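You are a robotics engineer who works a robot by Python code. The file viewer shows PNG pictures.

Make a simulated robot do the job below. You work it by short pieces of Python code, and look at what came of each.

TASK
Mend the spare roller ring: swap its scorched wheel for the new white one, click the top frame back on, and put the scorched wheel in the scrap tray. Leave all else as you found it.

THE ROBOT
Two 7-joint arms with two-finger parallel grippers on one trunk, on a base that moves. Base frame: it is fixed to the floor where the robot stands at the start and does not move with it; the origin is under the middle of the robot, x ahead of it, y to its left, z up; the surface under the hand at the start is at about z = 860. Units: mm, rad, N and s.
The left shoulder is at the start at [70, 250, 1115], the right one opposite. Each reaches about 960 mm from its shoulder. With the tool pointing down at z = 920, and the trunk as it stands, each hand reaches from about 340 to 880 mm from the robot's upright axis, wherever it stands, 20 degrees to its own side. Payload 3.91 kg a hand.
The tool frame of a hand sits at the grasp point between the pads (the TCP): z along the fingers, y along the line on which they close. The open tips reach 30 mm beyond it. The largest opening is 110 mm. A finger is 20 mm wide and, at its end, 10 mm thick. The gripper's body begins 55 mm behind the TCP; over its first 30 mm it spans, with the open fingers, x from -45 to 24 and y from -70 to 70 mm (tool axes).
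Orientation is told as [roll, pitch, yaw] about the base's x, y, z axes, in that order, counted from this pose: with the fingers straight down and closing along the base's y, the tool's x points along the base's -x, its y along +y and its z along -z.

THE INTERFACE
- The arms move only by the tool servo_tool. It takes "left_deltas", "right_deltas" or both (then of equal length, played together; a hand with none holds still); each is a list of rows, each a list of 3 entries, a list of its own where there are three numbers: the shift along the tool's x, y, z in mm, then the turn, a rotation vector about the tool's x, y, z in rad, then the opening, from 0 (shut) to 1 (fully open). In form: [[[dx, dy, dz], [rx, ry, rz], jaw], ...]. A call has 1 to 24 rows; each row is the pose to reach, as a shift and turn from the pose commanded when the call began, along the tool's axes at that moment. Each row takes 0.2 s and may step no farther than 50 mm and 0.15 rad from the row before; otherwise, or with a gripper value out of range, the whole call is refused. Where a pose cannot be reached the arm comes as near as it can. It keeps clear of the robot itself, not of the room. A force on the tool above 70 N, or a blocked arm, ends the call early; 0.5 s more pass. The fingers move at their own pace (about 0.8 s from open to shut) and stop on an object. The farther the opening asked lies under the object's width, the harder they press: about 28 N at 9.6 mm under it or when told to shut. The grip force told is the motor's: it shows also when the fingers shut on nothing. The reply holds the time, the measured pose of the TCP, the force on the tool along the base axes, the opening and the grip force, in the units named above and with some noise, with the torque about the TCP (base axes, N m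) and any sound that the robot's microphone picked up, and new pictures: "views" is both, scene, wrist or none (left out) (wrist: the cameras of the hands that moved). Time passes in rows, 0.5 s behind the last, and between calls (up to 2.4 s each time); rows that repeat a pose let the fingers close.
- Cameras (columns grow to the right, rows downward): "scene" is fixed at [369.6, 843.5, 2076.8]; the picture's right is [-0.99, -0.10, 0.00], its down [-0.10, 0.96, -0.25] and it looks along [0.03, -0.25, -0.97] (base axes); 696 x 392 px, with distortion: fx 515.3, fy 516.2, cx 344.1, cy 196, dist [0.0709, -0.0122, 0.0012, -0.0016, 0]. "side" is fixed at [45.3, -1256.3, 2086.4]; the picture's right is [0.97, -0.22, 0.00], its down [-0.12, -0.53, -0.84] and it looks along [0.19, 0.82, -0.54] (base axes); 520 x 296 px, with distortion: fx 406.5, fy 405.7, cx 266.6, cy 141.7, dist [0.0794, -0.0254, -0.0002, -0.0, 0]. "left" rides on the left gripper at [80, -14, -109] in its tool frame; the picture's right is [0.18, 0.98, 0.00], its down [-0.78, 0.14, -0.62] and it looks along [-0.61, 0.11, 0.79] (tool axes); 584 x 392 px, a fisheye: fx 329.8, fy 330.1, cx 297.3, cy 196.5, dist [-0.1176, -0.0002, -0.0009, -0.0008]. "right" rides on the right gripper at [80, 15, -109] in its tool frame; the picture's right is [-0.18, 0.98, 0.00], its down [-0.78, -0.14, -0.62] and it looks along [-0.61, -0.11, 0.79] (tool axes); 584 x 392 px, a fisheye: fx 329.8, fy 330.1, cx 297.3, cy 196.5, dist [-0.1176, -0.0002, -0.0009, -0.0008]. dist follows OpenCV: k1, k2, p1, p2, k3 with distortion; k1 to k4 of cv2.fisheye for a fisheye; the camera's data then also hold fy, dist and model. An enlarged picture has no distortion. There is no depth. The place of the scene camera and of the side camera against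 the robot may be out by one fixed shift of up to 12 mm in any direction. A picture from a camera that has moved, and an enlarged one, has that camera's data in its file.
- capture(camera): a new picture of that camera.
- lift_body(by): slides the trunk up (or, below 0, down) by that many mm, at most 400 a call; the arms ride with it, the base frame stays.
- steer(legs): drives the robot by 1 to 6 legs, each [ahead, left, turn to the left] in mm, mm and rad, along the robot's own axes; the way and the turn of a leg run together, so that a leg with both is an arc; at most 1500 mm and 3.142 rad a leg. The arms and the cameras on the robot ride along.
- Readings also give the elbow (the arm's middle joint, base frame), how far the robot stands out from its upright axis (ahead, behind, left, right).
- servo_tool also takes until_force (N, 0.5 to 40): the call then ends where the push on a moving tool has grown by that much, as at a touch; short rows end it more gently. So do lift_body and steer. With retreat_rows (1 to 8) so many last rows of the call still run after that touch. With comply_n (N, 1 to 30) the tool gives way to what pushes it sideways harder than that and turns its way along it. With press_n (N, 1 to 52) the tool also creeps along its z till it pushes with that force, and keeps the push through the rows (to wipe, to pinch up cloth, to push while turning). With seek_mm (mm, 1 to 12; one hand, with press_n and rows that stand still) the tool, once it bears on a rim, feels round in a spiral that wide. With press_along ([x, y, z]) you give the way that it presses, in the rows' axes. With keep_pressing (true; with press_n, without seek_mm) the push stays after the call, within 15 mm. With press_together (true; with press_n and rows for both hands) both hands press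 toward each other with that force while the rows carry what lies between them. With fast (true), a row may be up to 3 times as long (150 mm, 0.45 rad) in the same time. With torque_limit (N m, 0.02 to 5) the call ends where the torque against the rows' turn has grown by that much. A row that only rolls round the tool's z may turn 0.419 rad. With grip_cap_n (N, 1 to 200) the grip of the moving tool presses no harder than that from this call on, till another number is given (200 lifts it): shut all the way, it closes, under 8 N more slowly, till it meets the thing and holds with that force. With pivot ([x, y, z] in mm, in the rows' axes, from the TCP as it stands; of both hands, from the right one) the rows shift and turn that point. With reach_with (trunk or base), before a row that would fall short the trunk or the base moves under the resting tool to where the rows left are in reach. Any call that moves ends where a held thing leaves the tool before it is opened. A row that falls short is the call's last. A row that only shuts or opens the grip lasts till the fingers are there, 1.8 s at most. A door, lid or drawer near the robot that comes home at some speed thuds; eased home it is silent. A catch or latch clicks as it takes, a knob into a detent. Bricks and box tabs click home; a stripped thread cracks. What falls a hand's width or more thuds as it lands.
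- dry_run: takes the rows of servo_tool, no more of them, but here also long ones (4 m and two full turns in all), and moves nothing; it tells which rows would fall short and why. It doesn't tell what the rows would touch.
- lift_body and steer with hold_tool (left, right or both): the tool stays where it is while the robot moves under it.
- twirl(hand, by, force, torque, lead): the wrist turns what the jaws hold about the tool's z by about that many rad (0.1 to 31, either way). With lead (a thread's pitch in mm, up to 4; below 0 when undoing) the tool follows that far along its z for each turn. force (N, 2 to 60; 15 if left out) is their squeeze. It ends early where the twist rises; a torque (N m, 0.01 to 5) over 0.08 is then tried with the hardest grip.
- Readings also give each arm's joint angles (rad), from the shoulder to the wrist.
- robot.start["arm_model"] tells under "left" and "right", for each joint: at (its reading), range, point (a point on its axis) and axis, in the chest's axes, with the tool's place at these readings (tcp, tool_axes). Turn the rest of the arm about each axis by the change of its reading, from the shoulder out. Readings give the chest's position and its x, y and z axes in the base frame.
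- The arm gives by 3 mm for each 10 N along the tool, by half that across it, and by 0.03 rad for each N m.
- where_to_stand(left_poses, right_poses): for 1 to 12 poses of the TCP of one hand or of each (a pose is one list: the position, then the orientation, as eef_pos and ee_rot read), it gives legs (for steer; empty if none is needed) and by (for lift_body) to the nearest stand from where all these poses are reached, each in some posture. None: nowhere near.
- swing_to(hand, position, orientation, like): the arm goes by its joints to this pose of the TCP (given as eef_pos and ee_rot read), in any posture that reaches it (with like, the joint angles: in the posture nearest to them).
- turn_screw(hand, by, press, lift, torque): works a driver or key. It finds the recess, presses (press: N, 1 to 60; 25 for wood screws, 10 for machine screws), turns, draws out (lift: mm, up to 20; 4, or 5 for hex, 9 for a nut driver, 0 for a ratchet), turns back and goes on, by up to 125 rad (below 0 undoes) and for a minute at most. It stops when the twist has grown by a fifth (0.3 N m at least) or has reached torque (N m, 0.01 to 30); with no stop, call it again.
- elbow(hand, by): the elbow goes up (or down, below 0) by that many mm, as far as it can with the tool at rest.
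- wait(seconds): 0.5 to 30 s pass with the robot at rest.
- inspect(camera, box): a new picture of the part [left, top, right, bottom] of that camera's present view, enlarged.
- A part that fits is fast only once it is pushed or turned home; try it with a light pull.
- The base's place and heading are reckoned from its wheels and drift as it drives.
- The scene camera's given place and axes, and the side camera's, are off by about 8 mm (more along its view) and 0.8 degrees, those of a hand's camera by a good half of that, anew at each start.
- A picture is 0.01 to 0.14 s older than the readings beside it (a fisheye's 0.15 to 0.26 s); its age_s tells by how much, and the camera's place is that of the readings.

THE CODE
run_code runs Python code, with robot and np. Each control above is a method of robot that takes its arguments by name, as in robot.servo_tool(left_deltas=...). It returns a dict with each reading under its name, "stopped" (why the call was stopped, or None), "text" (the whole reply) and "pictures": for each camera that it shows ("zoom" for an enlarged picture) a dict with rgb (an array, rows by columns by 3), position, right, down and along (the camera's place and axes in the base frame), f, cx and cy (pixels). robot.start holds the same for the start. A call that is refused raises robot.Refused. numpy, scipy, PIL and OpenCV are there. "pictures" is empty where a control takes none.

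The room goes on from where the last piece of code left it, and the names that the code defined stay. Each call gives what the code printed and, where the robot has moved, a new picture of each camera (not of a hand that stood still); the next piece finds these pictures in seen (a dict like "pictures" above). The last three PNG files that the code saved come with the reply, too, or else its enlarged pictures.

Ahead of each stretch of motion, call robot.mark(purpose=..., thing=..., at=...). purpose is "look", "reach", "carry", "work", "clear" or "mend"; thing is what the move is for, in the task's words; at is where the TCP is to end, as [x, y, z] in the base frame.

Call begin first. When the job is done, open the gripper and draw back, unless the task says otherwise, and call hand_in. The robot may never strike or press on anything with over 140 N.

Request:
begin()

```text
The code runs in /workdir/runs/start0.
clock: 0.0
left_eef_pos: [436.2, 469.5, 1110.1]
left_ee_rot: [0.0, 0.001, 0.001]
left_ft_force: [-0.9, 0.5, -0.4]
left_ft_torque: [-0.02, 0.0, -0.02]
left_width: 110.1
left_gripper_force: 0.0
left_joint angles: [1.815, 1.414, -1.311, 1.967, 1.813, -2.012, 0.613]
left_elbow: [146.5, 642.4, 1141.7]
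right_eef_pos: [591.9, 97.4, 1015.9]
right_ee_rot: [-0.001, 0.0, 0.001]
right_ft_force: [0.3, -0.5, 0.3]
right_ft_torque: [0.01, 0.01, 0.0]
right_width: 109.9
right_gripper_force: 0.0
right_joint angles: [1.395, -0.031, -1.065, 1.344, 1.253, -2.014, 1.257]
right_elbow: [462.9, -220.8, 1056.6]
trunk travel left (down, up): [-550.0, 390.0]
robot x, y, heading: [-1.7, -2.5, -0.002]
stands out: [641.0, 290.0, 718.0, 314.0]
chest position: [3.3, 3.4, 1114.6]
chest axes: [[1.0, 0.0, -0.0036], [0.0, 1.0, -0.0022], [0.0036, 0.0022, 1.0]]
at 0 s; pictures: scene, right, left, side
```

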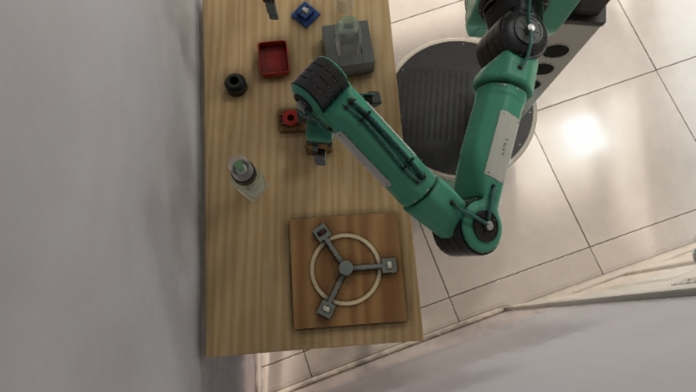

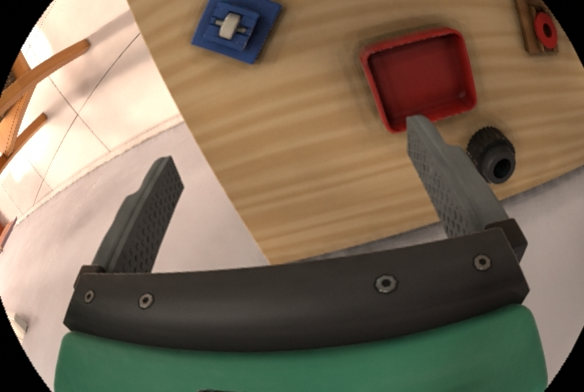

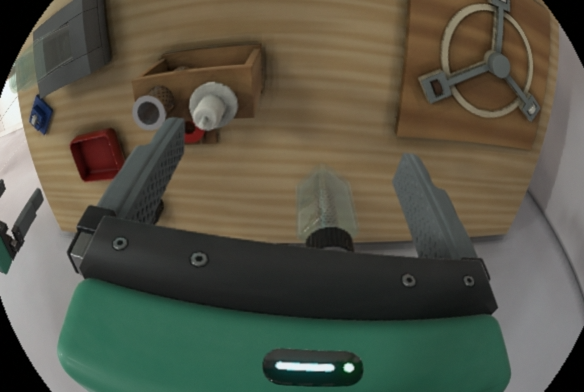

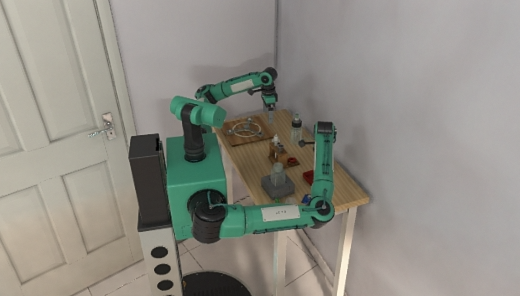

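```python
from PIL import Image
import cv2
print(robot.start.keys())
for k,v in robot.start['pictures'].items():
    print(k,{a:(b if a!='rgb' else b.shape) for a,b in v.items()})
def save(r,name,key='zoom'):
    Image.fromarray(np.asarray(r['pictures'][key]['rgb']).astype(np.uint8)).save(name)
z1=robot.inspect(camera='scene',box=[280,200,420,340]); save(z1,'z1.png')
z2=robot.inspect(camera='scene',box=[210,0,400,130]); save(z2,'z2.png')
z3=robot.inspect(camera='left',box=[395,0,565,150]); save(z3,'z3.png')
print({a:(b if a!='rgb' else b.shape) for a,b in z1['pictures']['zoom'].items()})
```

```text
dict_keys(['stopped', 'text', 'clock', 'left_eef_pos', 'left_ee_rot', 'left_ft_force', 'left_ft_torque', 'left_width', 'left_gripper_force', 'left_joint angles', 'left_elbow', 'right_eef_pos', 'right_ee_rot', 'right_ft_force', 'right_ft_torque', 'right_width', 'right_gripper_force', 'right_joint angles', 'right_elbow', 'trunk travel left (down, up)', 'robot x, y, heading', 'stands out', 'chest position', 'chest axes', 'pictures', 'arm_model'])
scene {'position': array([ 369.6,  843.5, 2076.8]), 'right': array([-0.9949, -0.1013,  0.    ]), 'down': array([-0.0982,  0.9641, -0.2469]), 'along': array([ 0.025 , -0.2456, -0.969 ]), 'f': 515.3, 'cx': 344.1, 'cy': 196.0, 'fy': 516.2, 'dist': array([ 0.0709, -0.0122,  0.0012, -0.0016,  0.    ]), 'model': 'radial', 'age_s': 0.048, 'rgb': (392, 696, 3)}
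right {'position': array([ 510.4,  111.5, 1125.3]), 'right': array([ 1.772e-01,  9.842e-01, -8.000e-04]), 'down': array([ 0.7759, -0.1391,  0.6153]), 'along': array([ 0.6053, -0.1097, -0.7883]), 'f': 329.8, 'cx': 297.3, 'cy': 196.5, 'fy': 330.1, 'dist': array([-0.1176, -0.0002, -0.0009, -0.0008]), 'model': 'fisheye', 'age_s': 0.169, 'rgb': (392, 584, 3)}
left {'position': array([ 354.9,  455. , 1219.6]), 'right': array([-1.784e-01,  9.840e-01, -1.000e-04]), 'down': array([0.7759, 0.1407, 0.6149]), 'along': array([ 0.6051,  0.1096, -0.7886]), 'f': 329.8, 'cx': 297.3, 'cy': 196.5, 'fy': 330.1, 'dist': array([-0.1176, -0.0002, -0.0009, -0.0008]), 'model': 'fisheye', 'age_s': 0.187, 'rgb': (392, 584, 3)}
side {'position': array([   45.3, -1256.3,  2086.4]), 'right': array([ 0.975 , -0.2224,  0.    ]), 'down': array([-0.1203, -0.5274, -0.841 ]), 'along': array([ 0.187,  0.82 , -0.541]), 'f': 406.5, 'cx': 266.6, 'cy': 141.7, 'fy': 405.7, 'dist': array([ 0.0794, -0.0254, -0.0002, -0.    ,  0.    ]), 'model': 'radial', 'age_s': 0.032, 'rgb': (296, 520, 3)}
{'position': array([ 369.6,  843.5, 2076.8]), 'right': array([-0.9949, -0.1013,  0.    ]), 'down': array([-0.0982,  0.9641, -0.2469]), 'along': array([ 0.025 , -0.2456, -0.969 ]), 'f': 1445.5, 'cx': 331.2, 'cy': -11.3, 'age_s': 0.048, 'rgb': (390, 696, 3)}
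at 0 s; pictures: z1.png, z2.png, z3.png
```

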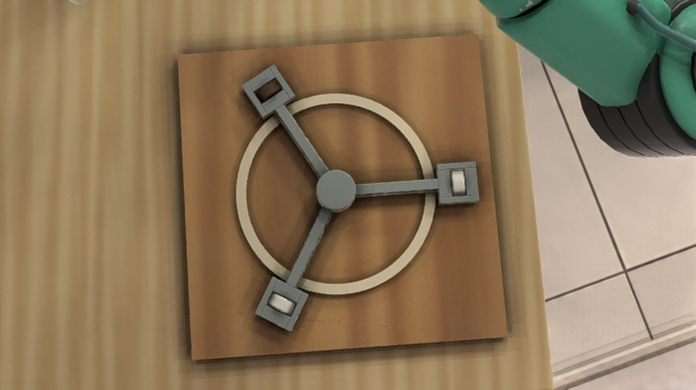

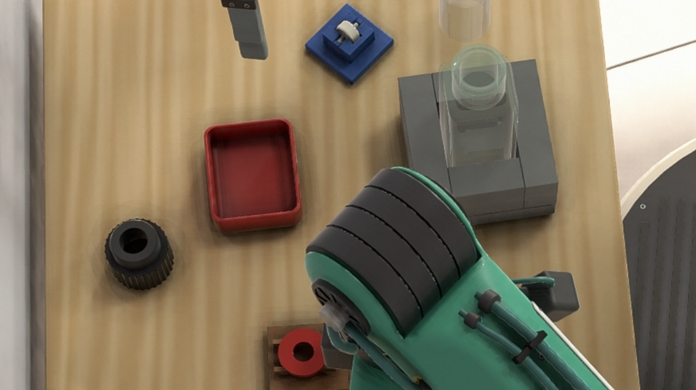

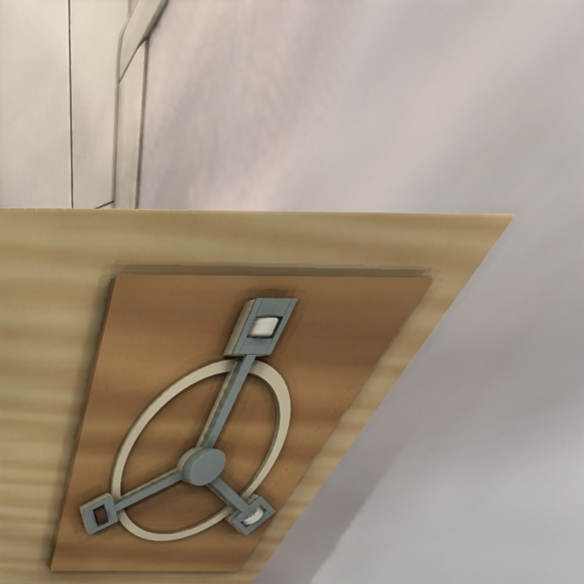

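```python
z1=robot.inspect(camera='scene',box=[305,215,345,255]); save(z1,'z1.png')
z2=robot.inspect(camera='side',box=[215,105,285,155]); save(z2,'z2.png')
z3=robot.inspect(camera='left',box=[412,40,512,120]); save(z3,'z3.png')
```

```text
at 0 s; pictures: z1.png, z2.png, z3.png
```

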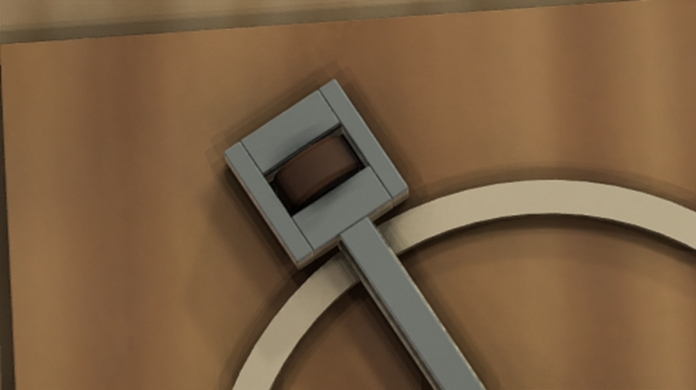

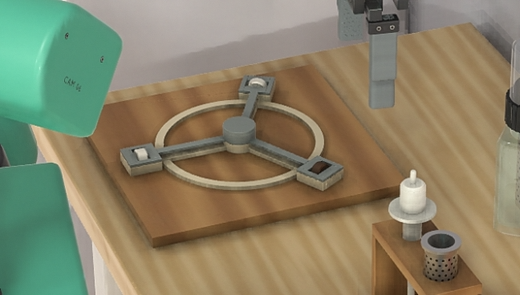

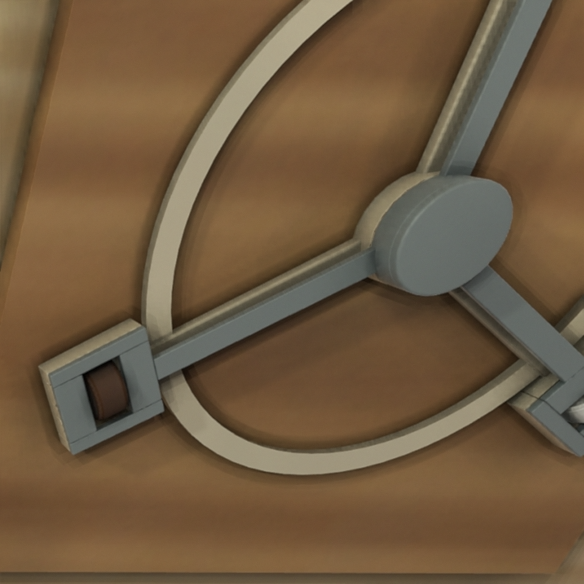

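```python
z1=robot.inspect(camera='right',box=[185,0,290,70]); save(z1,'z1.png')
z2=robot.inspect(camera='side',box=[230,110,380,220]); save(z2,'z2.png')
z3=robot.inspect(camera='scene',box=[285,0,325,32]); save(z3,'z3.png')
print(robot.start['arm_model'])
```

```text
{'left': {'at': [1.81497, 1.41372, -1.31004, 1.96646, 1.81427, -2.01306, 0.61244], 'range': [[-1.15192, 2.96706], [-0.40143, 2.56563], [-2.56563, 2.56563], [0.03491, 2.51327], [-2.86234, 2.86234], [-2.00713, 2.00713], [-3.00197, 3.00197]], 'point': [[66.0, 172.0, 0.9], [66.0, 247.6, 1.1], [84.2, 366.1, 6.0], [143.9, 639.6, 27.0], [240.6, 595.0, 82.4], [426.0, 463.9, 190.8], [426.4, 464.1, 135.8]], 'axis': [[0.0, -1.0, -0.0022], [-0.2452, -0.0021, 0.9695], [-0.1516, -0.9876, -0.0405], [0.4837, -0.0384, -0.8744], [-0.737, 0.521, -0.4306], [-0.5747, -0.8183, -0.0064], [-0.0061, -0.0035, 1.0]], 'slides': [False, False, False, False, False, False, False], 'tcp': [427.2, 464.5, 0.8], 'tool_axes': [[-1.0, -0.0002, -0.0061], [-0.0002, 1.0, 0.0035], [0.0061, 0.0035, -1.0]]}, 'right': {'at': [1.39487, -0.03194, -1.065, 1.34338, 1.25332, -2.01359, 1.25646], 'range': [[-1.15192, 2.96706], [-0.40143, 2.56563], [-2.56563, 2.56563], [0.03491, 2.51327], [-2.86234, 2.86234], [-2.00713, 2.00713], [-3.00197, 3.00197]], 'point': [[66.0, -176.8, 0.2], [66.0, -252.4, 0.0], [184.2, -248.5, -20.5], [461.0, -222.0, -58.9], [512.6, -123.7, -13.1], [582.1, 92.2, 95.8], [582.5, 92.4, 40.8]], 'axis': [[0.0, -1.0, -0.0022], [-0.1716, 0.0021, -0.9852], [0.9847, 0.0324, -0.1714], [0.1654, -0.4861, 0.8581], [0.2762, 0.8581, 0.4328], [0.9511, -0.3088, 0.0055], [0.0067, 0.0029, -1.0]], 'slides': [False, False, False, False, False, False, False], 'tcp': [583.4, 92.7, -94.2], 'tool_axes': [[-1.0, -0.0004, -0.0067], [-0.0005, 1.0, 0.0029], [0.0067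, 0.0029, -1.0]]}}
at 0 s; pictures: z1.png, z2.png, z3.png
```

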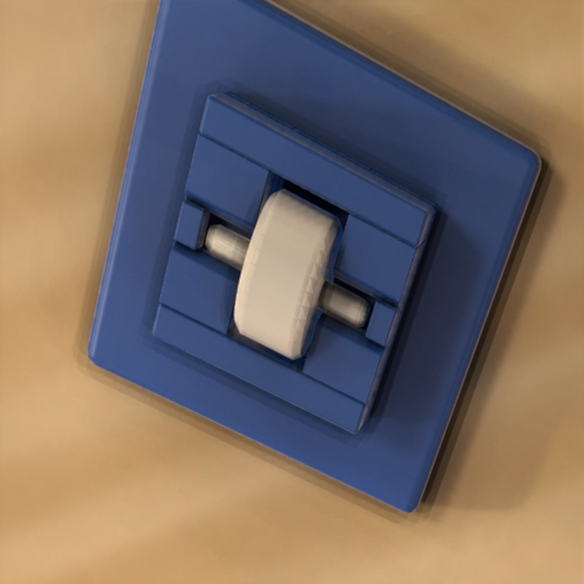

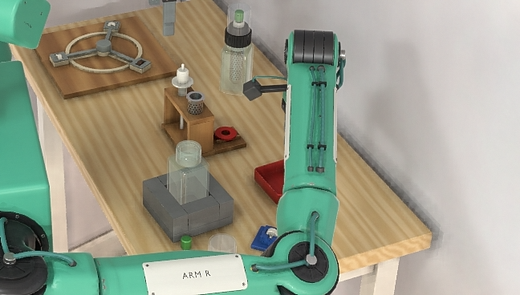

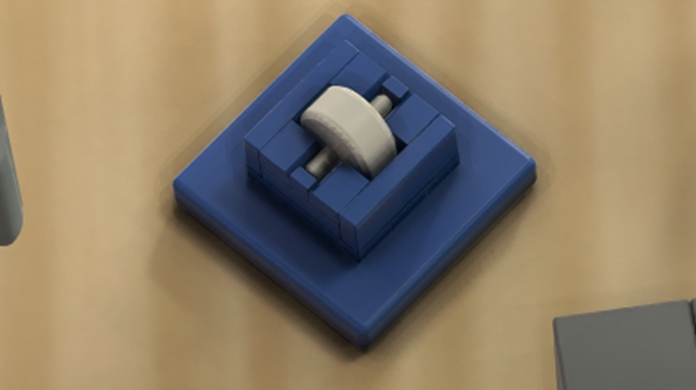

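```python
def ray(p,u,v):
    f=p['f']; fy=p.get('fy',f)
    if 'dist' in p and p.get('model')=='fisheye':
        K=np.array([[f,0,p['cx']],[0,fy,p['cy']],[0,0,1]])
        xy=cv2.fisheye.undistortPoints(np.array([[[u,v]]],float),K,np.array(p['dist']))[0,0]
    elif 'dist' in p:
        K=np.array([[f,0,p['cx']],[0,fy,p['cy']],[0,0,1]])
        xy=cv2.undistortPoints(np.array([[[u,v]]],float),K,np.array(p['dist']))[0,0]
    else:
        xy=np.array([(u-p['cx'])/f,(v-p['cy'])/fy])
    d=p['right']*xy[0]+p['down']*xy[1]+p['along']
    return np.array(p['position'],float),d/np.linalg.norm(d)
def onz(p,u,v,z):
    o,d=ray(p,u,v); return o+d*(z-o[2])/d[2]
def tri(*obs):
    A=np.zeros((3,3));b=np.zeros(3);R=[]
    for p,u,v in obs:
        o,d=ray(p,u,v);M=np.eye(3)-np.outer(d,d);A+=M;b+=M@o;R.append((o,M))
    x=np.linalg.solve(A,b)
    return x.round(1),[round(float(np.linalg.norm(M@(x-o))),1) for o,M in R]
def proj(p,X):
    d=np.array(X,float)-p['position']; c=np.array([d@p['right'],d@p['down'],d@p['along']])
    f=p['f']; fy=p.get('fy',f)
    K=np.array([[f,0,p['cx']],[0,fy,p['cy']],[0,0,1]])
    if 'dist' in p and p.get('model')=='fisheye':
        return cv2.fisheye.projectPoints(c.reshape(1,1,3),np.zeros(3),np.zeros(3),K,np.array(p['dist']))[0].ravel()
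    if 'dist' in p:
        return cv2.projectPoints(c.reshape(1,1,3),np.zeros(3),np.zeros(3),K,np.array(p['dist']))[0].ravel()
    return np.array([p['cx']+f*c[0]/c[2],p['cy']+fy*c[1]/c[2]])
def zoom(cam,box,name=None):
    r=robot.inspect(camera=cam,box=[int(b) for b in box]); p=r['pictures']['zoom']
    if name: Image.fromarray(np.asarray(p['rgb']).astype(np.uint8)).save(name)
    return p
sR=zoom('scene',[280,200,420,340]); sd=zoom('side',[215,105,285,155]); lz=zoom('left',[412,40,512,120]); lz2=zoom('left',[395,0,565,150])
print('hub',tri((sR,336,190),(sd,239,124),(lz,452,236)), tri((sR,336,190),(sd,239,124)),tri((sR,336,190),(lz,452,236)))
print('burnt',tri((sR,268,89),(sd,320,166),(lz,108,391)))
print('w2',tri((sR,458,181),(sd,142,152),(lz2,264,326)))
print('w3',tri((sR,282,303),(sd,257,81),(lz2,254,516)))
print('board corner',tri((sR,179,55),(sd,400,187),(lz2,51,570)))
print('board corner',tri((sR,478,35),(sd,154,238),(lz2,115,275)))
print('board corner',tri((sR,193,359),(sd,311,65),(lz2,241,570)))
rw=zoom('right',[185,0,290,70]); sw=zoom('scene',[285,0,325,32])
print('new wheel',tri((rw,285,275),(sw,349,120)))
print('plate', tri((rw,415,510),(sw,173,184)), tri((rw,89,358),(sw,346,14)), tri((rw,540,158),(sw,364,333)))
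```

```text
hub (array([372.9, 709.4, 905.3]), [7.1, 7.2, 12.9]) (array([378.1, 713.7, 909.6]), [0.8, 0.8]) (array([371.1, 711.5, 889.5]), [8.0, 8.0])
burnt (array([436.2, 632.6, 896.2]), [7.6, 6.5, 12.9])
w2 (array([276.3, 689.6, 899.9]), [7.3, 5.8, 11.5])
w3 (array([407.4, 803.5, 894.8]), [6.1, 9.1, 13.9])
board corner (array([513.8, 610.3, 877.4]), [9.0, 4.4, 9.5])
board corner (array([268.7, 564. , 887.4]), [7.0, 2.7, 8.8])
board corner (array([473.5, 856.1, 877.6]), [6.4, 8.0, 13.3])
new wheel (array([538.9,  62.3, 898.8]), [10.9, 10.9])
plate (array([580.3,  62.5, 863.7]), [10.4, 10.4]) (array([545.7,  23.6, 879. ]), [10.8, 10.8]) (array([532.8,  99.6, 879.1]), [10.8, 10.8])
at 0 s; pictures: 014_zoom.png, 015_zoom.png, 016_zoom.png
```

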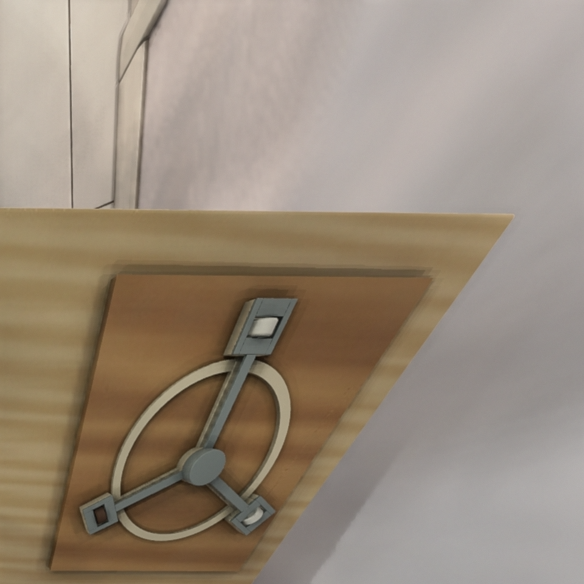

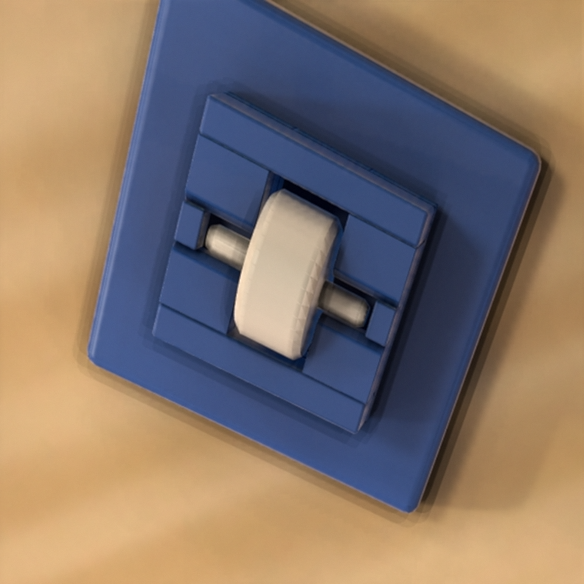

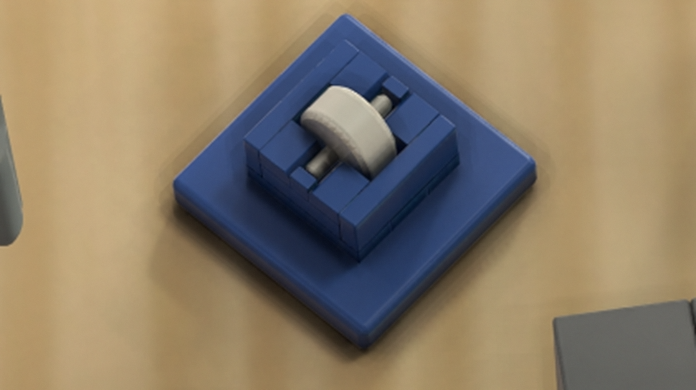

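```python
S=robot.start['pictures']
def ortho(p,z,xr,yr,s,name=None,grid=100):
    # picture: up = +x, left = +y
    xs=np.arange(xr[1],xr[0],-s); ys=np.arange(yr[1],yr[0],-s)
    Y,X=np.meshgrid(ys,xs)
    P=np.stack([X,Y,np.full_like(X,z,dtype=float)],-1).reshape(-1,3).astype(float)-p['position']
    c=np.stack([P@p['right'],P@p['down'],P@p['along']],-1)
    x=c[:,0]/c[:,2]; y=c[:,1]/c[:,2]
    f=p['f']; fy=p.get('fy',f)
    if 'dist' in p and p.get('model')=='fisheye':
        r=np.hypot(x,y); th=np.arctan2(np.hypot(c[:,0],c[:,1]),c[:,2]); k=p['dist']
        td=th*(1+k[0]*th**2+k[1]*th**4+k[2]*th**6+k[3]*th**8)
        rr=np.hypot(c[:,0],c[:,1])+1e-9
        x=c[:,0]/rr*td; y=c[:,1]/rr*td
    elif 'dist' in p:
        k=p['dist']; r2=x*x+y*y; g=1+k[0]*r2+k[1]*r2**2+k[4]*r2**3
        x,y=x*g+2*k[2]*x*y+k[3]*(r2+2*x*x), y*g+k[2]*(r2+2*y*y)+2*k[3]*x*y
    u=(p['cx']+f*x).reshape(X.shape).astype(np.float32); v=(p['cy']+fy*y).reshape(X.shape).astype(np.float32)
    im=cv2.remap(np.asarray(p['rgb']).astype(np.uint8),u,v,cv2.INTER_CUBIC)
    im=np.ascontiguousarray(im)
    if grid:
        ov=im.copy()
        for gx in np.arange(np.ceil(xr[0]/grid)*grid,xr[1],grid):
            r=int(round((xr[1]-gx)/s)); cv2.line(ov,(0,r),(im.shape[1],r),(0,255,255),1); cv2.putText(im,str(int(gx)),(2,r-2),0,0.35,(255,255,0),1);cv2.putText(ov,str(int(gx)),(2,r-2),0,0.35,(255,255,0),1)
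        for gy in np.arange(np.ceil(yr[0]/grid)*grid,yr[1],grid):
            q=int(round((yr[1]-gy)/s)); cv2.line(ov,(q,0),(q,im.shape[0]),(0,255,255),1); cv2.putText(im,str(int(gy)),(q+2,10),0,0.35,(255,255,0),1);cv2.putText(ov,str(int(gy)),(q+2,10),0,0.35,(255,255,0),1)
        im=cv2.addWeighted(im,0.7,ov,0.3,0)
    if name: Image.fromarray(im).save(name)
    return im
ortho(S['scene'],0,(-900,1000),(-500,1400),2.2,'z1.png',200)
ortho(S['scene'],860,(100,800),(-100,1100),1.2,'z2.png',100)
ortho(S['side'],860,(100,800),(-300,1100),1.3,'z3.png',100)
```

```text
at 0 s; pictures: z1.png, z2.png, z3.png
```

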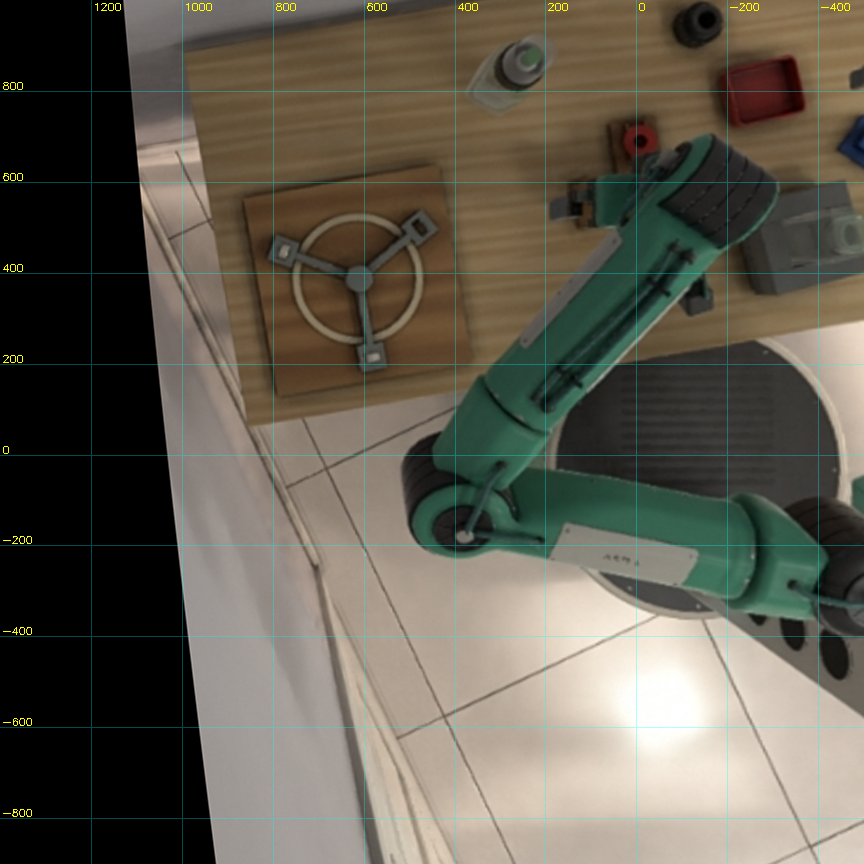

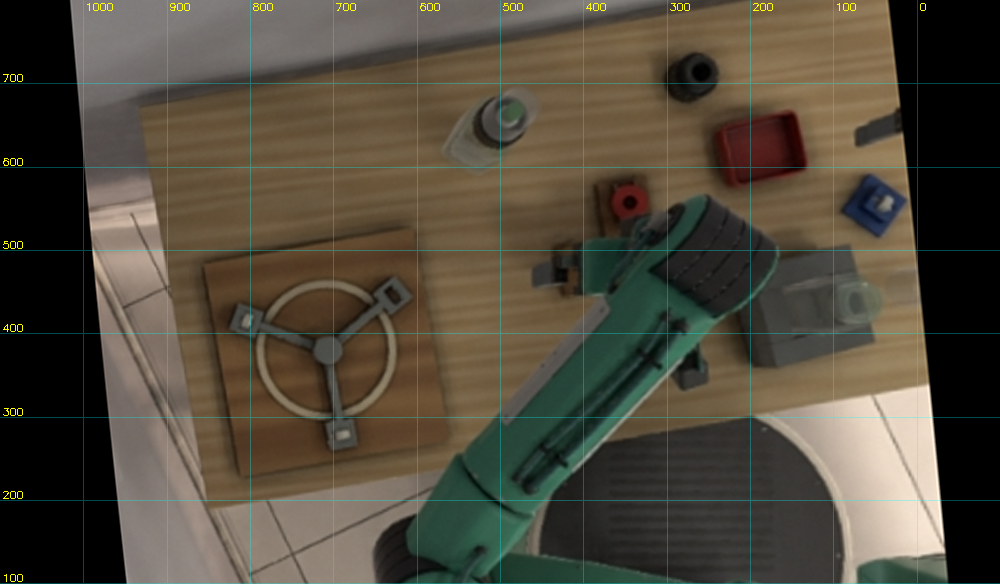

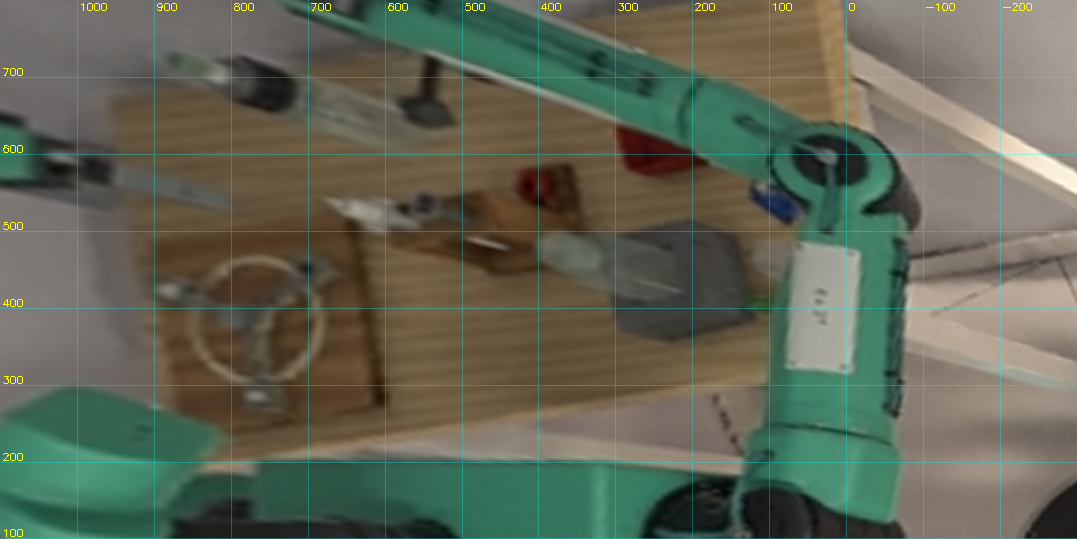

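```python
a=zoom('side',[255,125,335,215],'z1.png')
b=zoom('left',[10,0,290,200],'z2.png')
c=zoom('left',[380,135,470,225],'z3.png')
r=robot.dry_run(left_deltas=[[[66,235,170],[0,0,-0.7],0.6]])
print(r['text'])
print({k:v for k,v in r.items() if k not in('text','pictures')})
```

```text
every row is in reach
{'stopped': None, 'every row is in reach': ''}
at 0 s; pictures: scene, side, z1.png, z2.png, z3.png
```

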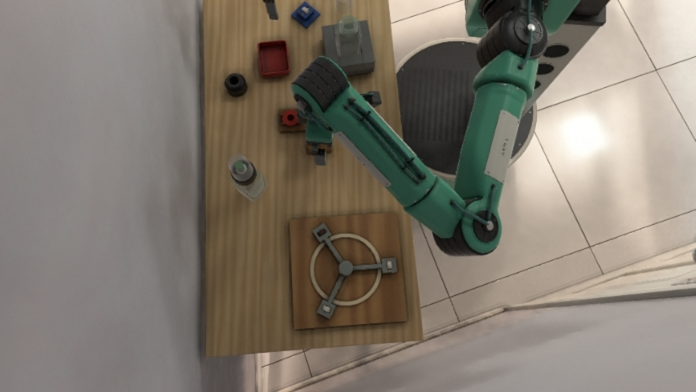

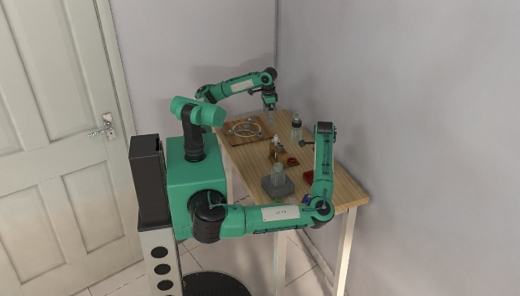

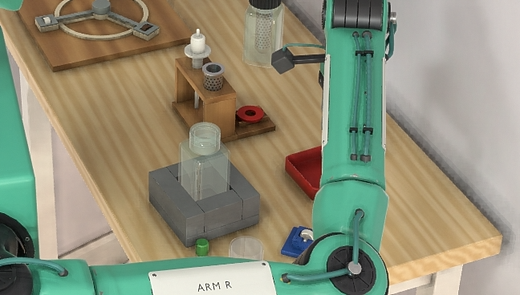

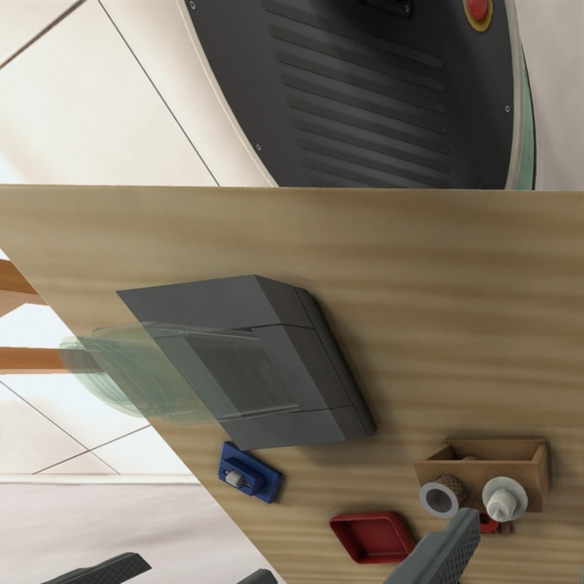

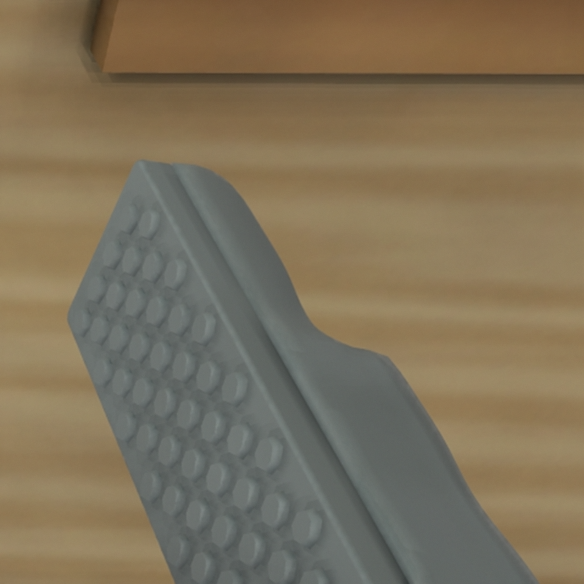

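```python
from scipy.spatial.transform import Rotation as Rot
s2=robot.inspect(camera='scene',box=[210,0,400,130])['pictures']['zoom']
print('bottle top',tri((a,205,131),(s2,479,72)), tri((a,205,131),(b,95,372)))
print('white part top',tri((a,198,30),(b,503,512)))
print('strainer',tri((a,212,68),(b,438,499)))
print('tall bottle top',tri((S['side'],298,114),(S['scene'],239,167)))
print('block corner',tri((a,149,174),(b,255,275)), tri((a,191,220),(b,117,291)))
print('tray',onz(s2,251,168,885), onz(b,372,535,885))
R0=np.diag([-1.,1,-1])
def Rt(rpy): return Rot.from_euler('xyz',rpy).as_matrix()@R0
st=robot.start
Rl=Rt(st['left_ee_rot']); Pl=np.array(st['left_eef_pos'])
for t in [(10,55,30),(-10,55,30)]:
    print(t,proj(c,Pl+Rl@np.array(t)))
print('cam in tool',Rl.T@(S['left']['position']-Pl))
AM=st['arm_model']
def fk(h,q,chest=None):
    m=AM[h]; R=np.eye(3); t=np.zeros(3); pts=[]
    for i in range(7):
        p=np.array(m['point'][i]); ax=np.array(m['axis'][i]); ax=ax/np.linalg.norm(ax)
        pts.append(R@p+t)
        Ri=Rot.from_rotvec(ax*(q[i]-m['at'][i])).as_matrix()
        t=R@(p-Ri@p)+t; R=R@Ri
    tcp=R@np.array(m['tcp'])+t; A=R@np.array(m['tool_axes']).T
    C=np.array(st['chest axes']).T; c0=np.array(st['chest position']) if chest is None else np.array(chest)
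    return C@tcp+c0, C@A, [C@p+c0 for p in pts]
print(fk('left',st['left_joint angles'])[0],fk('left',st['left_joint angles'])[2][3])
def wallgap(p): return 740+0.425*p[0]-0.905*p[1]
print(wallgap(st['left_elbow']))
```

```text
bottle top (array([ 425.6,  168.4, 1015.4]), [2.2, 2.2]) (array([ 415.8,  166. , 1015.2]), [7.1, 7.1])
white part top (array([ 464.8,  411.5, 1019.2]), [10.2, 10.2])
strainer (array([473.5, 348.9, 990.9]), [7.4, 7.4])
tall bottle top (array([ 622.7,  542.6, 1048.7]), [2.6, 2.6])
block corner (array([348.5, 208.2, 923.5]), [4.5, 4.5]) (array([379.6,  97.6, 922.2]), [7.7, 7.7])
tray [617.36327805 195.31153252 885.        ] [586.74770626 203.69744984 885.        ]
(10, 55, 30) [144.18666513 178.27631877]
(-10, 55, 30) [ 70.8447826  339.88429695]
cam in tool [  81.42391867  -14.41869276 -109.4186308 ]
[ 430.64192007  467.94887484 1112.48702304] [ 147.19914146  643.08148046 1139.63380855]
220.8905000000001
at 0 s; pictures: 022_zoom.png
```

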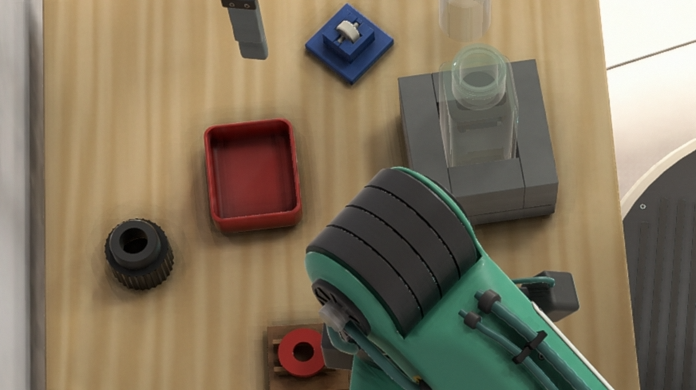

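```python
from scipy.interpolate import CubicSpline, PchipInterpolator
from scipy.spatial.transform import Slerp, RotationSpline
for z in (880,890,900):
    print(z,'hub',onz(lz,452,236,z).round(1),'burnt',onz(lz,108,391,z).round(1),'w2',onz(lz2,264,326,z).round(1),'w3',onz(lz2,254,516,z).round(1))
CMD={'left':[np.array(st['left_eef_pos'],float),Rt([0,0,0]),1.0],'right':[np.array(st['right_eef_pos'],float),Rt([0,0,0]),1.0]}
LAST={'r':st}
def Y(deg,tilt=0):
    # tool down, yaw deg; tilt about the closing axis (deg, + swings the tips toward the camera side)
    return Rt([0,0,np.radians(deg)])@Rot.from_rotvec([0,np.radians(tilt),0]).as_matrix()
def plan(h,wps,step=40,rstep=0.13,n=None,ease=True):
    # wps: list of (pos,R,jaw); returns absolute rows on a smooth path
    P=[CMD[h][0]]+[np.array(w[0],float) for w in wps]
    Rs=[CMD[h][1]]
    J=[CMD[h][2]]
    for w in wps:
        Rs.append(Rs[-1] if w[1] is None else w[1]); J.append(J[-1] if w[2] is None else w[2])
    d=[max(np.linalg.norm(P[i+1]-P[i])/step,Rot.from_matrix(Rs[i].T@Rs[i+1]).magnitude()/rstep,1e-3) for i in range(len(wps))]
    s=np.r_[0,np.cumsum(d)]
    fp=PchipInterpolator(s,np.array(P)); fj=PchipInterpolator(s,J); fr=Slerp(s,Rot.from_matrix(np.array(Rs)))
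    N=n or max(2,int(np.ceil(s[-1]*(1.2 if ease else 1))))
    while True:
        if ease and N>=4:
            v=np.ones(N); v[0]=0.5; v[-1]=0.35; v[-2]=0.75
        else: v=np.ones(N)
        u=np.cumsum(v)/v.sum()*s[-1]; u[-1]=s[-1]; u=np.clip(u,0,s[-1])
        rows=[(fp(x),fr([x]).as_matrix()[0],float(np.clip(fj(x),0,1))) for x in u]
        pp=[P[0]]+[r[0] for r in rows]; rr=[Rs[0]]+[r[1] for r in rows]
        if max(np.linalg.norm(pp[i+1]-pp[i]) for i in range(N))<49 and max(Rot.from_matrix(rr[i].T@rr[i+1]).magnitude() for i in range(N))<0.147: return rows
        N+=1
def rel(h,rows):
    p0,Rc,_=CMD[h]
    return [[(Rc.T@(p-p0)).tolist(),Rot.from_matrix(Rc.T@R).as_rotvec().tolist(),j] for p,R,j in rows]
def brief(r,hs=('left',)):
    for h in hs:
        print(h,'pos',r[h+'_eef_pos'],'rot',r[h+'_ee_rot'],'F',r[h+'_ft_force'],'T',r[h+'_ft_torque'],'w',r[h+'_width'],'grip',r[h+'_gripper_force'])
        print('  q',r[h+'_joint angles'],'elbow',r[h+'_elbow'],'wallgap',round(wallgap(r[h+'_elbow'])))
    known=('left_','right_','clock','trunk travel','robot x','stands out','chest')
    ex=[l for l in r['text'].split('\n') if not l.startswith(known)]
    print('  t',r['clock'],'stopped',r['stopped'],'chest',r['chest position'],ex)
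def go(rowsd,dry=False,**kw):
    args={h+'_deltas':rel(h,rows) for h,rows in rowsd.items()}
    if dry: return print(robot.dry_run(**args)['text'])
    r=robot.servo_tool(**args,**kw); LAST['r']=r
    for h,rows in rowsd.items():
        if r['stopped'] or 'press_n' in kw or 'comply_n' in kw:
            CMD[h]=[np.array(r[h+'_eef_pos'],float),Rt(r[h+'_ee_rot']),rows[-1][2]]
        else: CMD[h]=[np.array(rows[-1][0]),rows[-1][1],rows[-1][2]]
    brief(r,tuple(rowsd)); return r
rows=plan('left',[((385,650,1070),Y(32),0.65),((366,700,1000),Y(40),0.55)])
for r_ in rows: print(r_[0].round(0),round(r_[2],2))
go({'left':rows},dry=True)
```

```text
880 hub [363.2 719.  880. ] burnt [427.6 634.2 880. ] w2 [263.8 693.7 880. ] w3 [397.6 806.2 880. ]
890 hub [363.  711.2 890. ] burnt [425.4 628.9 890. ] w2 [266.5 686.7 890. ] w3 [396.4 795.8 890. ]
900 hub [362.8 703.4 900. ] burnt [423.3 623.6 900. ] w2 [269.2 679.7 900. ] w3 [395.1 785.5 900. ]
[ 431.  491. 1110.] 0.96
[ 420.  532. 1106.] 0.88
[ 410.  568. 1099.] 0.81
[ 400.  602. 1090.] 0.75
[ 391.  631. 1079.] 0.69
[ 383.  657. 1065.] 0.64
[ 374.  680. 1039.] 0.59
[ 369.  694. 1013.] 0.56
[ 366.  700. 1000.] 0.55
left hand would fall short: row 3, 4, 5, 6, 7, 8 (row 3: joint 1, 6 at its end (1 is at the shoulder); short by 9.0 mm and 0.017 rad; another posture of the arm reaches the last pose; with reach_with the robot looks for a place from which the rows are in reach)
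at 0 s; pictures: scene, side
```

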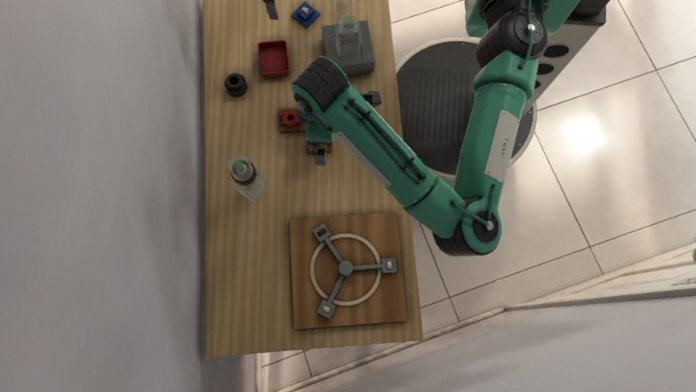

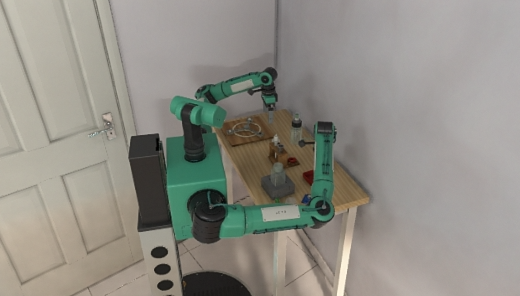

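```python
from scipy.optimize import least_squares
def ik_family(h,p,R,chest=None,ntry=60,seed=0):
    rng=np.random.default_rng(seed); lo,hi=np.array(AM[h]['range']).T; out=[]
    for k in range(ntry):
        q0=rng.uniform(lo,hi)
        def f(q):
            t,A,_=fk(h,q,chest); return np.r_[(t-p)/200,Rot.from_matrix(A.T@R).as_rotvec()]
        s=least_squares(f,q0,bounds=(lo,hi),max_nfev=40)
        if s.cost<1e-6: out.append(s.x)
    return out
def ik_track(h,q,rows,chest=None,verbose=True):
    lo,hi=np.array(AM[h]['range']).T; q=np.clip(np.array(q,float),lo+1e-4,hi-1e-4)
    for p,R,j in rows:
        q0=q.copy()
        def f(q):
            t,A,_=fk(h,q,chest); return np.r_[(t-p)/200,Rot.from_matrix(A.T@R).as_rotvec(),0.03*(q-q0)]
        q=least_squares(f,q0,bounds=(lo,hi)).x
        t,A,pts=fk(h,q,chest)
        if verbose: print(np.round(p),q.round(2),'err',round(np.linalg.norm(t-p),1),'elbow',pts[3].round(0),'gap',round(wallgap(pts[3])))
    return q
for name,p,R in [('hub',(365,705,915),Y(40)),('newwheel',(530,65,915),Y(-40))]:
    sols=ik_family('left',np.array(p,float),R,ntry=40)
    sols.sort(key=lambda q:fk('left',q)[2][3][2])
    print(name)
    for q in sols:
        e=fk('left',q)[2][3]; print(q.round(2),e.round(0),round(wallgap(e)))
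```

```text
hub
[-0.29  1.12  0.75  1.69  1.15 -2.01  0.49] [ 37. 617. 956.] 197
[-0.31  1.13  0.75  1.69  1.16 -2.    0.5 ] [ 35. 619. 960.] 195
[-0.32  1.13  0.75  1.69  1.17 -1.99  0.5 ] [ 34. 619. 962.] 194
[-0.32  1.14  0.76  1.69  1.17 -1.99  0.5 ] [ 34. 620. 963.] 194
[-0.34  1.14  0.76  1.69  1.18 -1.98  0.5 ] [ 32. 621. 966.] 192
[-0.44  1.18  0.8   1.69 -1.9   1.92 -2.61] [ 23. 627. 985.] 183
[ 1.25  0.22  1.36  1.69 -1.28 -1.88 -1.13] [437. 358. 998.] 602
[ 1.4   0.2   1.47  1.69 -1.42 -1.73 -1.17] [ 452.  349. 1050.] 616
[1.5  0.19 1.54 1.69 1.63 1.62 1.96] [ 457.  347. 1089.] 621
[ 0.57  1.9  -0.89  1.69  1.82 -1.25  0.55] [  19.  635. 1218.] 174
[ 0.08  2.09 -0.72  1.69  2.13 -0.97  0.42] [  69.  604. 1304.] 223
[-0.1   2.21 -0.71  1.69 -0.8   0.85 -2.85] [ 108.  580. 1340.] 261
[-0.33  2.38 -0.76  1.69  2.74 -0.71  0.01] [ 173.  538. 1374.] 327
[ 2.53  0.55  2.26  1.69 -2.86 -0.69 -0.51] [ 272.  474. 1379.] 426
[-0.42  2.44 -0.79  1.69 -0.2   0.68  3.  ] [ 203.  519. 1381.] 357
[-0.42  2.45 -0.79  1.69 -0.19  0.68  3.  ] [ 204.  518. 1381.] 358
newwheel
[ 1.11  0.38 -1.03  1.85 -1.92  2.01 -2.57] [412. 383. 955.] 569
[ 1.12  0.39 -1.05  1.85  1.23 -1.99  0.58] [413. 385. 960.] 567
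[ 1.14  0.4  -1.07  1.85 -1.89  1.97 -2.55] [415. 389. 967.] 564
[ 1.15  0.4  -1.08  1.85  1.26 -1.96  0.59] [416. 391. 970.] 563
[ 1.22  0.43 -1.17  1.85  1.32 -1.89  0.61] [420. 401. 994.] 556
[ 1.46  0.49 -1.47  1.85  1.49 -1.65  0.65] [ 430.  421. 1078.] 542
[ 1.88  0.43 -1.98  1.85  1.78 -1.24  0.63] [ 425.  401. 1222.] 558
[ 1.99  0.38 -2.11  1.85  1.88 -1.12  0.59] [ 419.  383. 1260.] 572
at 0 s; pictures: none, as the robot has not moved
```

```python
for wps in ([((405,580,1050),Y(22),0.75),((366,700,985),Y(40),0.55)],
            [((405,580,1030),Y(22),0.75),((366,700,975),Y(40),0.55)],
            [((366,700,975),Y(40),0.55)]):
    rows=plan('left',wps)
    go({'left':rows},dry=True)
    q=ik_track('left',st['left_joint angles'],rows)
print(robot.where_to_stand(left_poses=[[365,705,915,0,0,0.7],[530,65,915,0,0,-0.7],[450,350,1090,0,0,0],[425,630,1000,0,0,0.7]])['text'])
print(robot.where_to_stand(left_poses=[[365,705,915,0,0,0.7]],right_poses=[[425,630,915,0,0,0.7],[530,65,915,0,0,-0.7],[450,350,1090,0,0,0]])['text'])
```

```text
every row is in reach
[ 432.  485. 1102.] [ 1.8   1.44 -1.33  1.95  1.79 -2.    0.61] err 0.0 elbow [ 137.  645. 1136.] gap 214
[ 424.  515. 1085.] [ 1.78  1.51 -1.34  1.94  1.75 -1.97  0.62] err 0.0 elbow [ 111.  649. 1128.] gap 200
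[ 415.  546. 1069.] [ 1.76  1.57 -1.36  1.91  1.71 -1.94  0.63] err 0.0 elbow [  87.  651. 1122.] gap 188
[ 406.  576. 1052.] [ 1.74  1.63 -1.39  1.89  1.67 -1.91  0.64] err 0.0 elbow [  65.  651. 1118.] gap 178
[ 397.  606. 1036.] [ 1.72  1.68 -1.41  1.85  1.64 -1.87  0.64] err 0.0 elbow [  46.  651. 1115.] gap 171
[ 387.  637. 1019.] [ 1.7   1.72 -1.43  1.81  1.61 -1.83  0.62] err 0.0 elbow [  30.  650. 1112.] gap 165
[ 377.  667. 1003.] [ 1.69  1.75 -1.46  1.76  1.59 -1.79  0.61] err 0.0 elbow [  16.  648. 1111.] gap 161
[370. 689. 991.] [ 1.67  1.77 -1.48  1.71  1.58 -1.76  0.61] err 0.0 elbow [   8.  647. 1110.] gap 158
[366. 700. 985.] [ 1.67  1.78 -1.49  1.69  1.57 -1.75  0.61] err 0.0 elbow [   5.  646. 1110.] gap 157
every row is in reach
[ 433.  483. 1098.] [ 1.79  1.44 -1.33  1.95  1.78 -1.99  0.61] err 0.0 elbow [ 137.  645. 1135.] gap 214
[ 425.  511. 1076.] [ 1.76  1.51 -1.36  1.95  1.74 -1.95  0.62] err 0.0 elbow [ 110.  649. 1127.] gap 199
[ 417.  540. 1055.] [ 1.74  1.58 -1.38  1.94  1.7  -1.9   0.63] err 0.0 elbow [  85.  651. 1121.] gap 187
[ 408.  570. 1036.] [ 1.72  1.63 -1.41  1.91  1.67 -1.86  0.64] err 0.0 elbow [  63.  651. 1117.] gap 177
[ 399.  600. 1019.] [ 1.7   1.68 -1.43  1.87  1.64 -1.82  0.64] err 0.0 elbow [  44.  651. 1115.] gap 170
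[ 389.  632. 1003.] [ 1.68  1.73 -1.46  1.83  1.61 -1.79  0.63] err 0.0 elbow [  27.  649. 1113.] gap 164
[378. 664. 989.] [ 1.66  1.76 -1.48  1.77  1.59 -1.75  0.62] err 0.0 elbow [  14.  648. 1112.] gap 160
[370. 688. 979.] [ 1.66  1.78 -1.5   1.72  1.58 -1.73  0.61] err 0.0 elbow [   6.  647. 1111.] gap 158
[366. 700. 975.] [ 1.65  1.79 -1.5   1.69  1.57 -1.72  0.6 ] err 0.0 elbow [   3.  646. 1111.] gap 157
every row is in reach
[ 432.  485. 1101.] [ 1.8   1.44 -1.33  1.95  1.79 -1.99  0.6 ] err 0.0 elbow [ 136.  645. 1135.] gap 214
[ 422.  515. 1083.] [ 1.78  1.52 -1.35  1.94  1.75 -1.97  0.6 ] err 0.0 elbow [ 109.  649. 1128.] gap 199
[ 413.  545. 1066.] [ 1.75  1.58 -1.37  1.92  1.71 -1.93  0.6 ] err 0.0 elbow [  84.  651. 1122.] gap 186
[ 404.  576. 1048.] [ 1.73  1.64 -1.39  1.9   1.67 -1.9   0.6 ] err 0.0 elbow [  62.  651. 1117.] gap 177
[ 395.  606. 1030.] [ 1.71  1.69 -1.42  1.86  1.64 -1.86  0.6 ] err 0.0 elbow [  42.  651. 1114.] gap 169
[ 385.  636. 1012.] [ 1.69  1.73 -1.45  1.82  1.61 -1.81  0.6 ] err 0.0 elbow [  26.  649. 1112.] gap 164
[376. 667. 995.] [ 1.68  1.76 -1.48  1.76  1.59 -1.77  0.6 ] err 0.0 elbow [  13.  648. 1111.] gap 160
[369. 689. 981.] [ 1.66  1.78 -1.5   1.72  1.58 -1.74  0.6 ] err 0.0 elbow [   6.  646. 1111.] gap 158
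[366. 700. 975.] [ 1.66  1.79 -1.51  1.69  1.57 -1.72  0.6 ] err 0.0 elbow [   3.  646. 1110.] gap 157
legs: []
by: 100.0
legs: [[0.0, 375.0, 0.0]]
by: 0.0
at 0 s; pictures: scene, side
```

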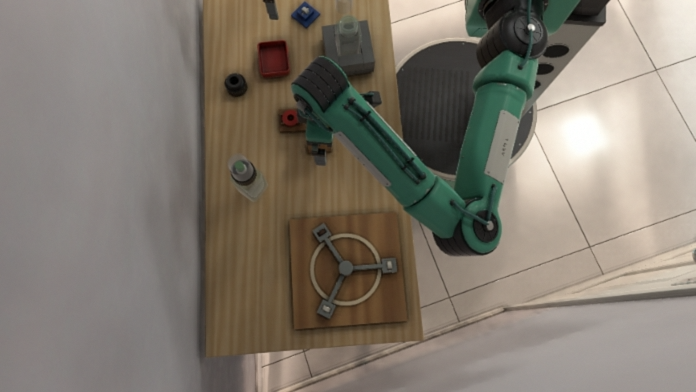

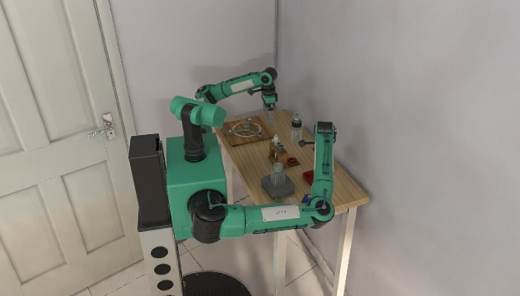

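```python
robot.mark(purpose='reach',thing='top frame',at=[364,704,915])
r=go({'left':plan('left',[((364,704,980),Y(40),0.55)])})
V1=robot.capture(camera='left')['pictures']['left']
Image.fromarray(np.asarray(V1['rgb']).astype(np.uint8)).resize((1168,784),Image.LANCZOS).save('z1.png')
```

```text
left pos [361.5, 702.5, 982.4] rot [0.005, 0.002, 0.694] F [-0.8, 0.4, -0.2] T [0.01, -0.02, 0.04] w 60.1 grip 0.1
  q [1.581, 1.801, -1.414, 1.703, 1.587, -1.738, 0.597] elbow [-2.9, 643.4, 1114.3] wallgap 156
  t 3.5 stopped None chest [3.4, 2.1, 1112.0] ["left joints allow a turn about the tool's z of: [3.491, -2.269]"]
at 3 s; pictures: scene, left, side, z1.png
```

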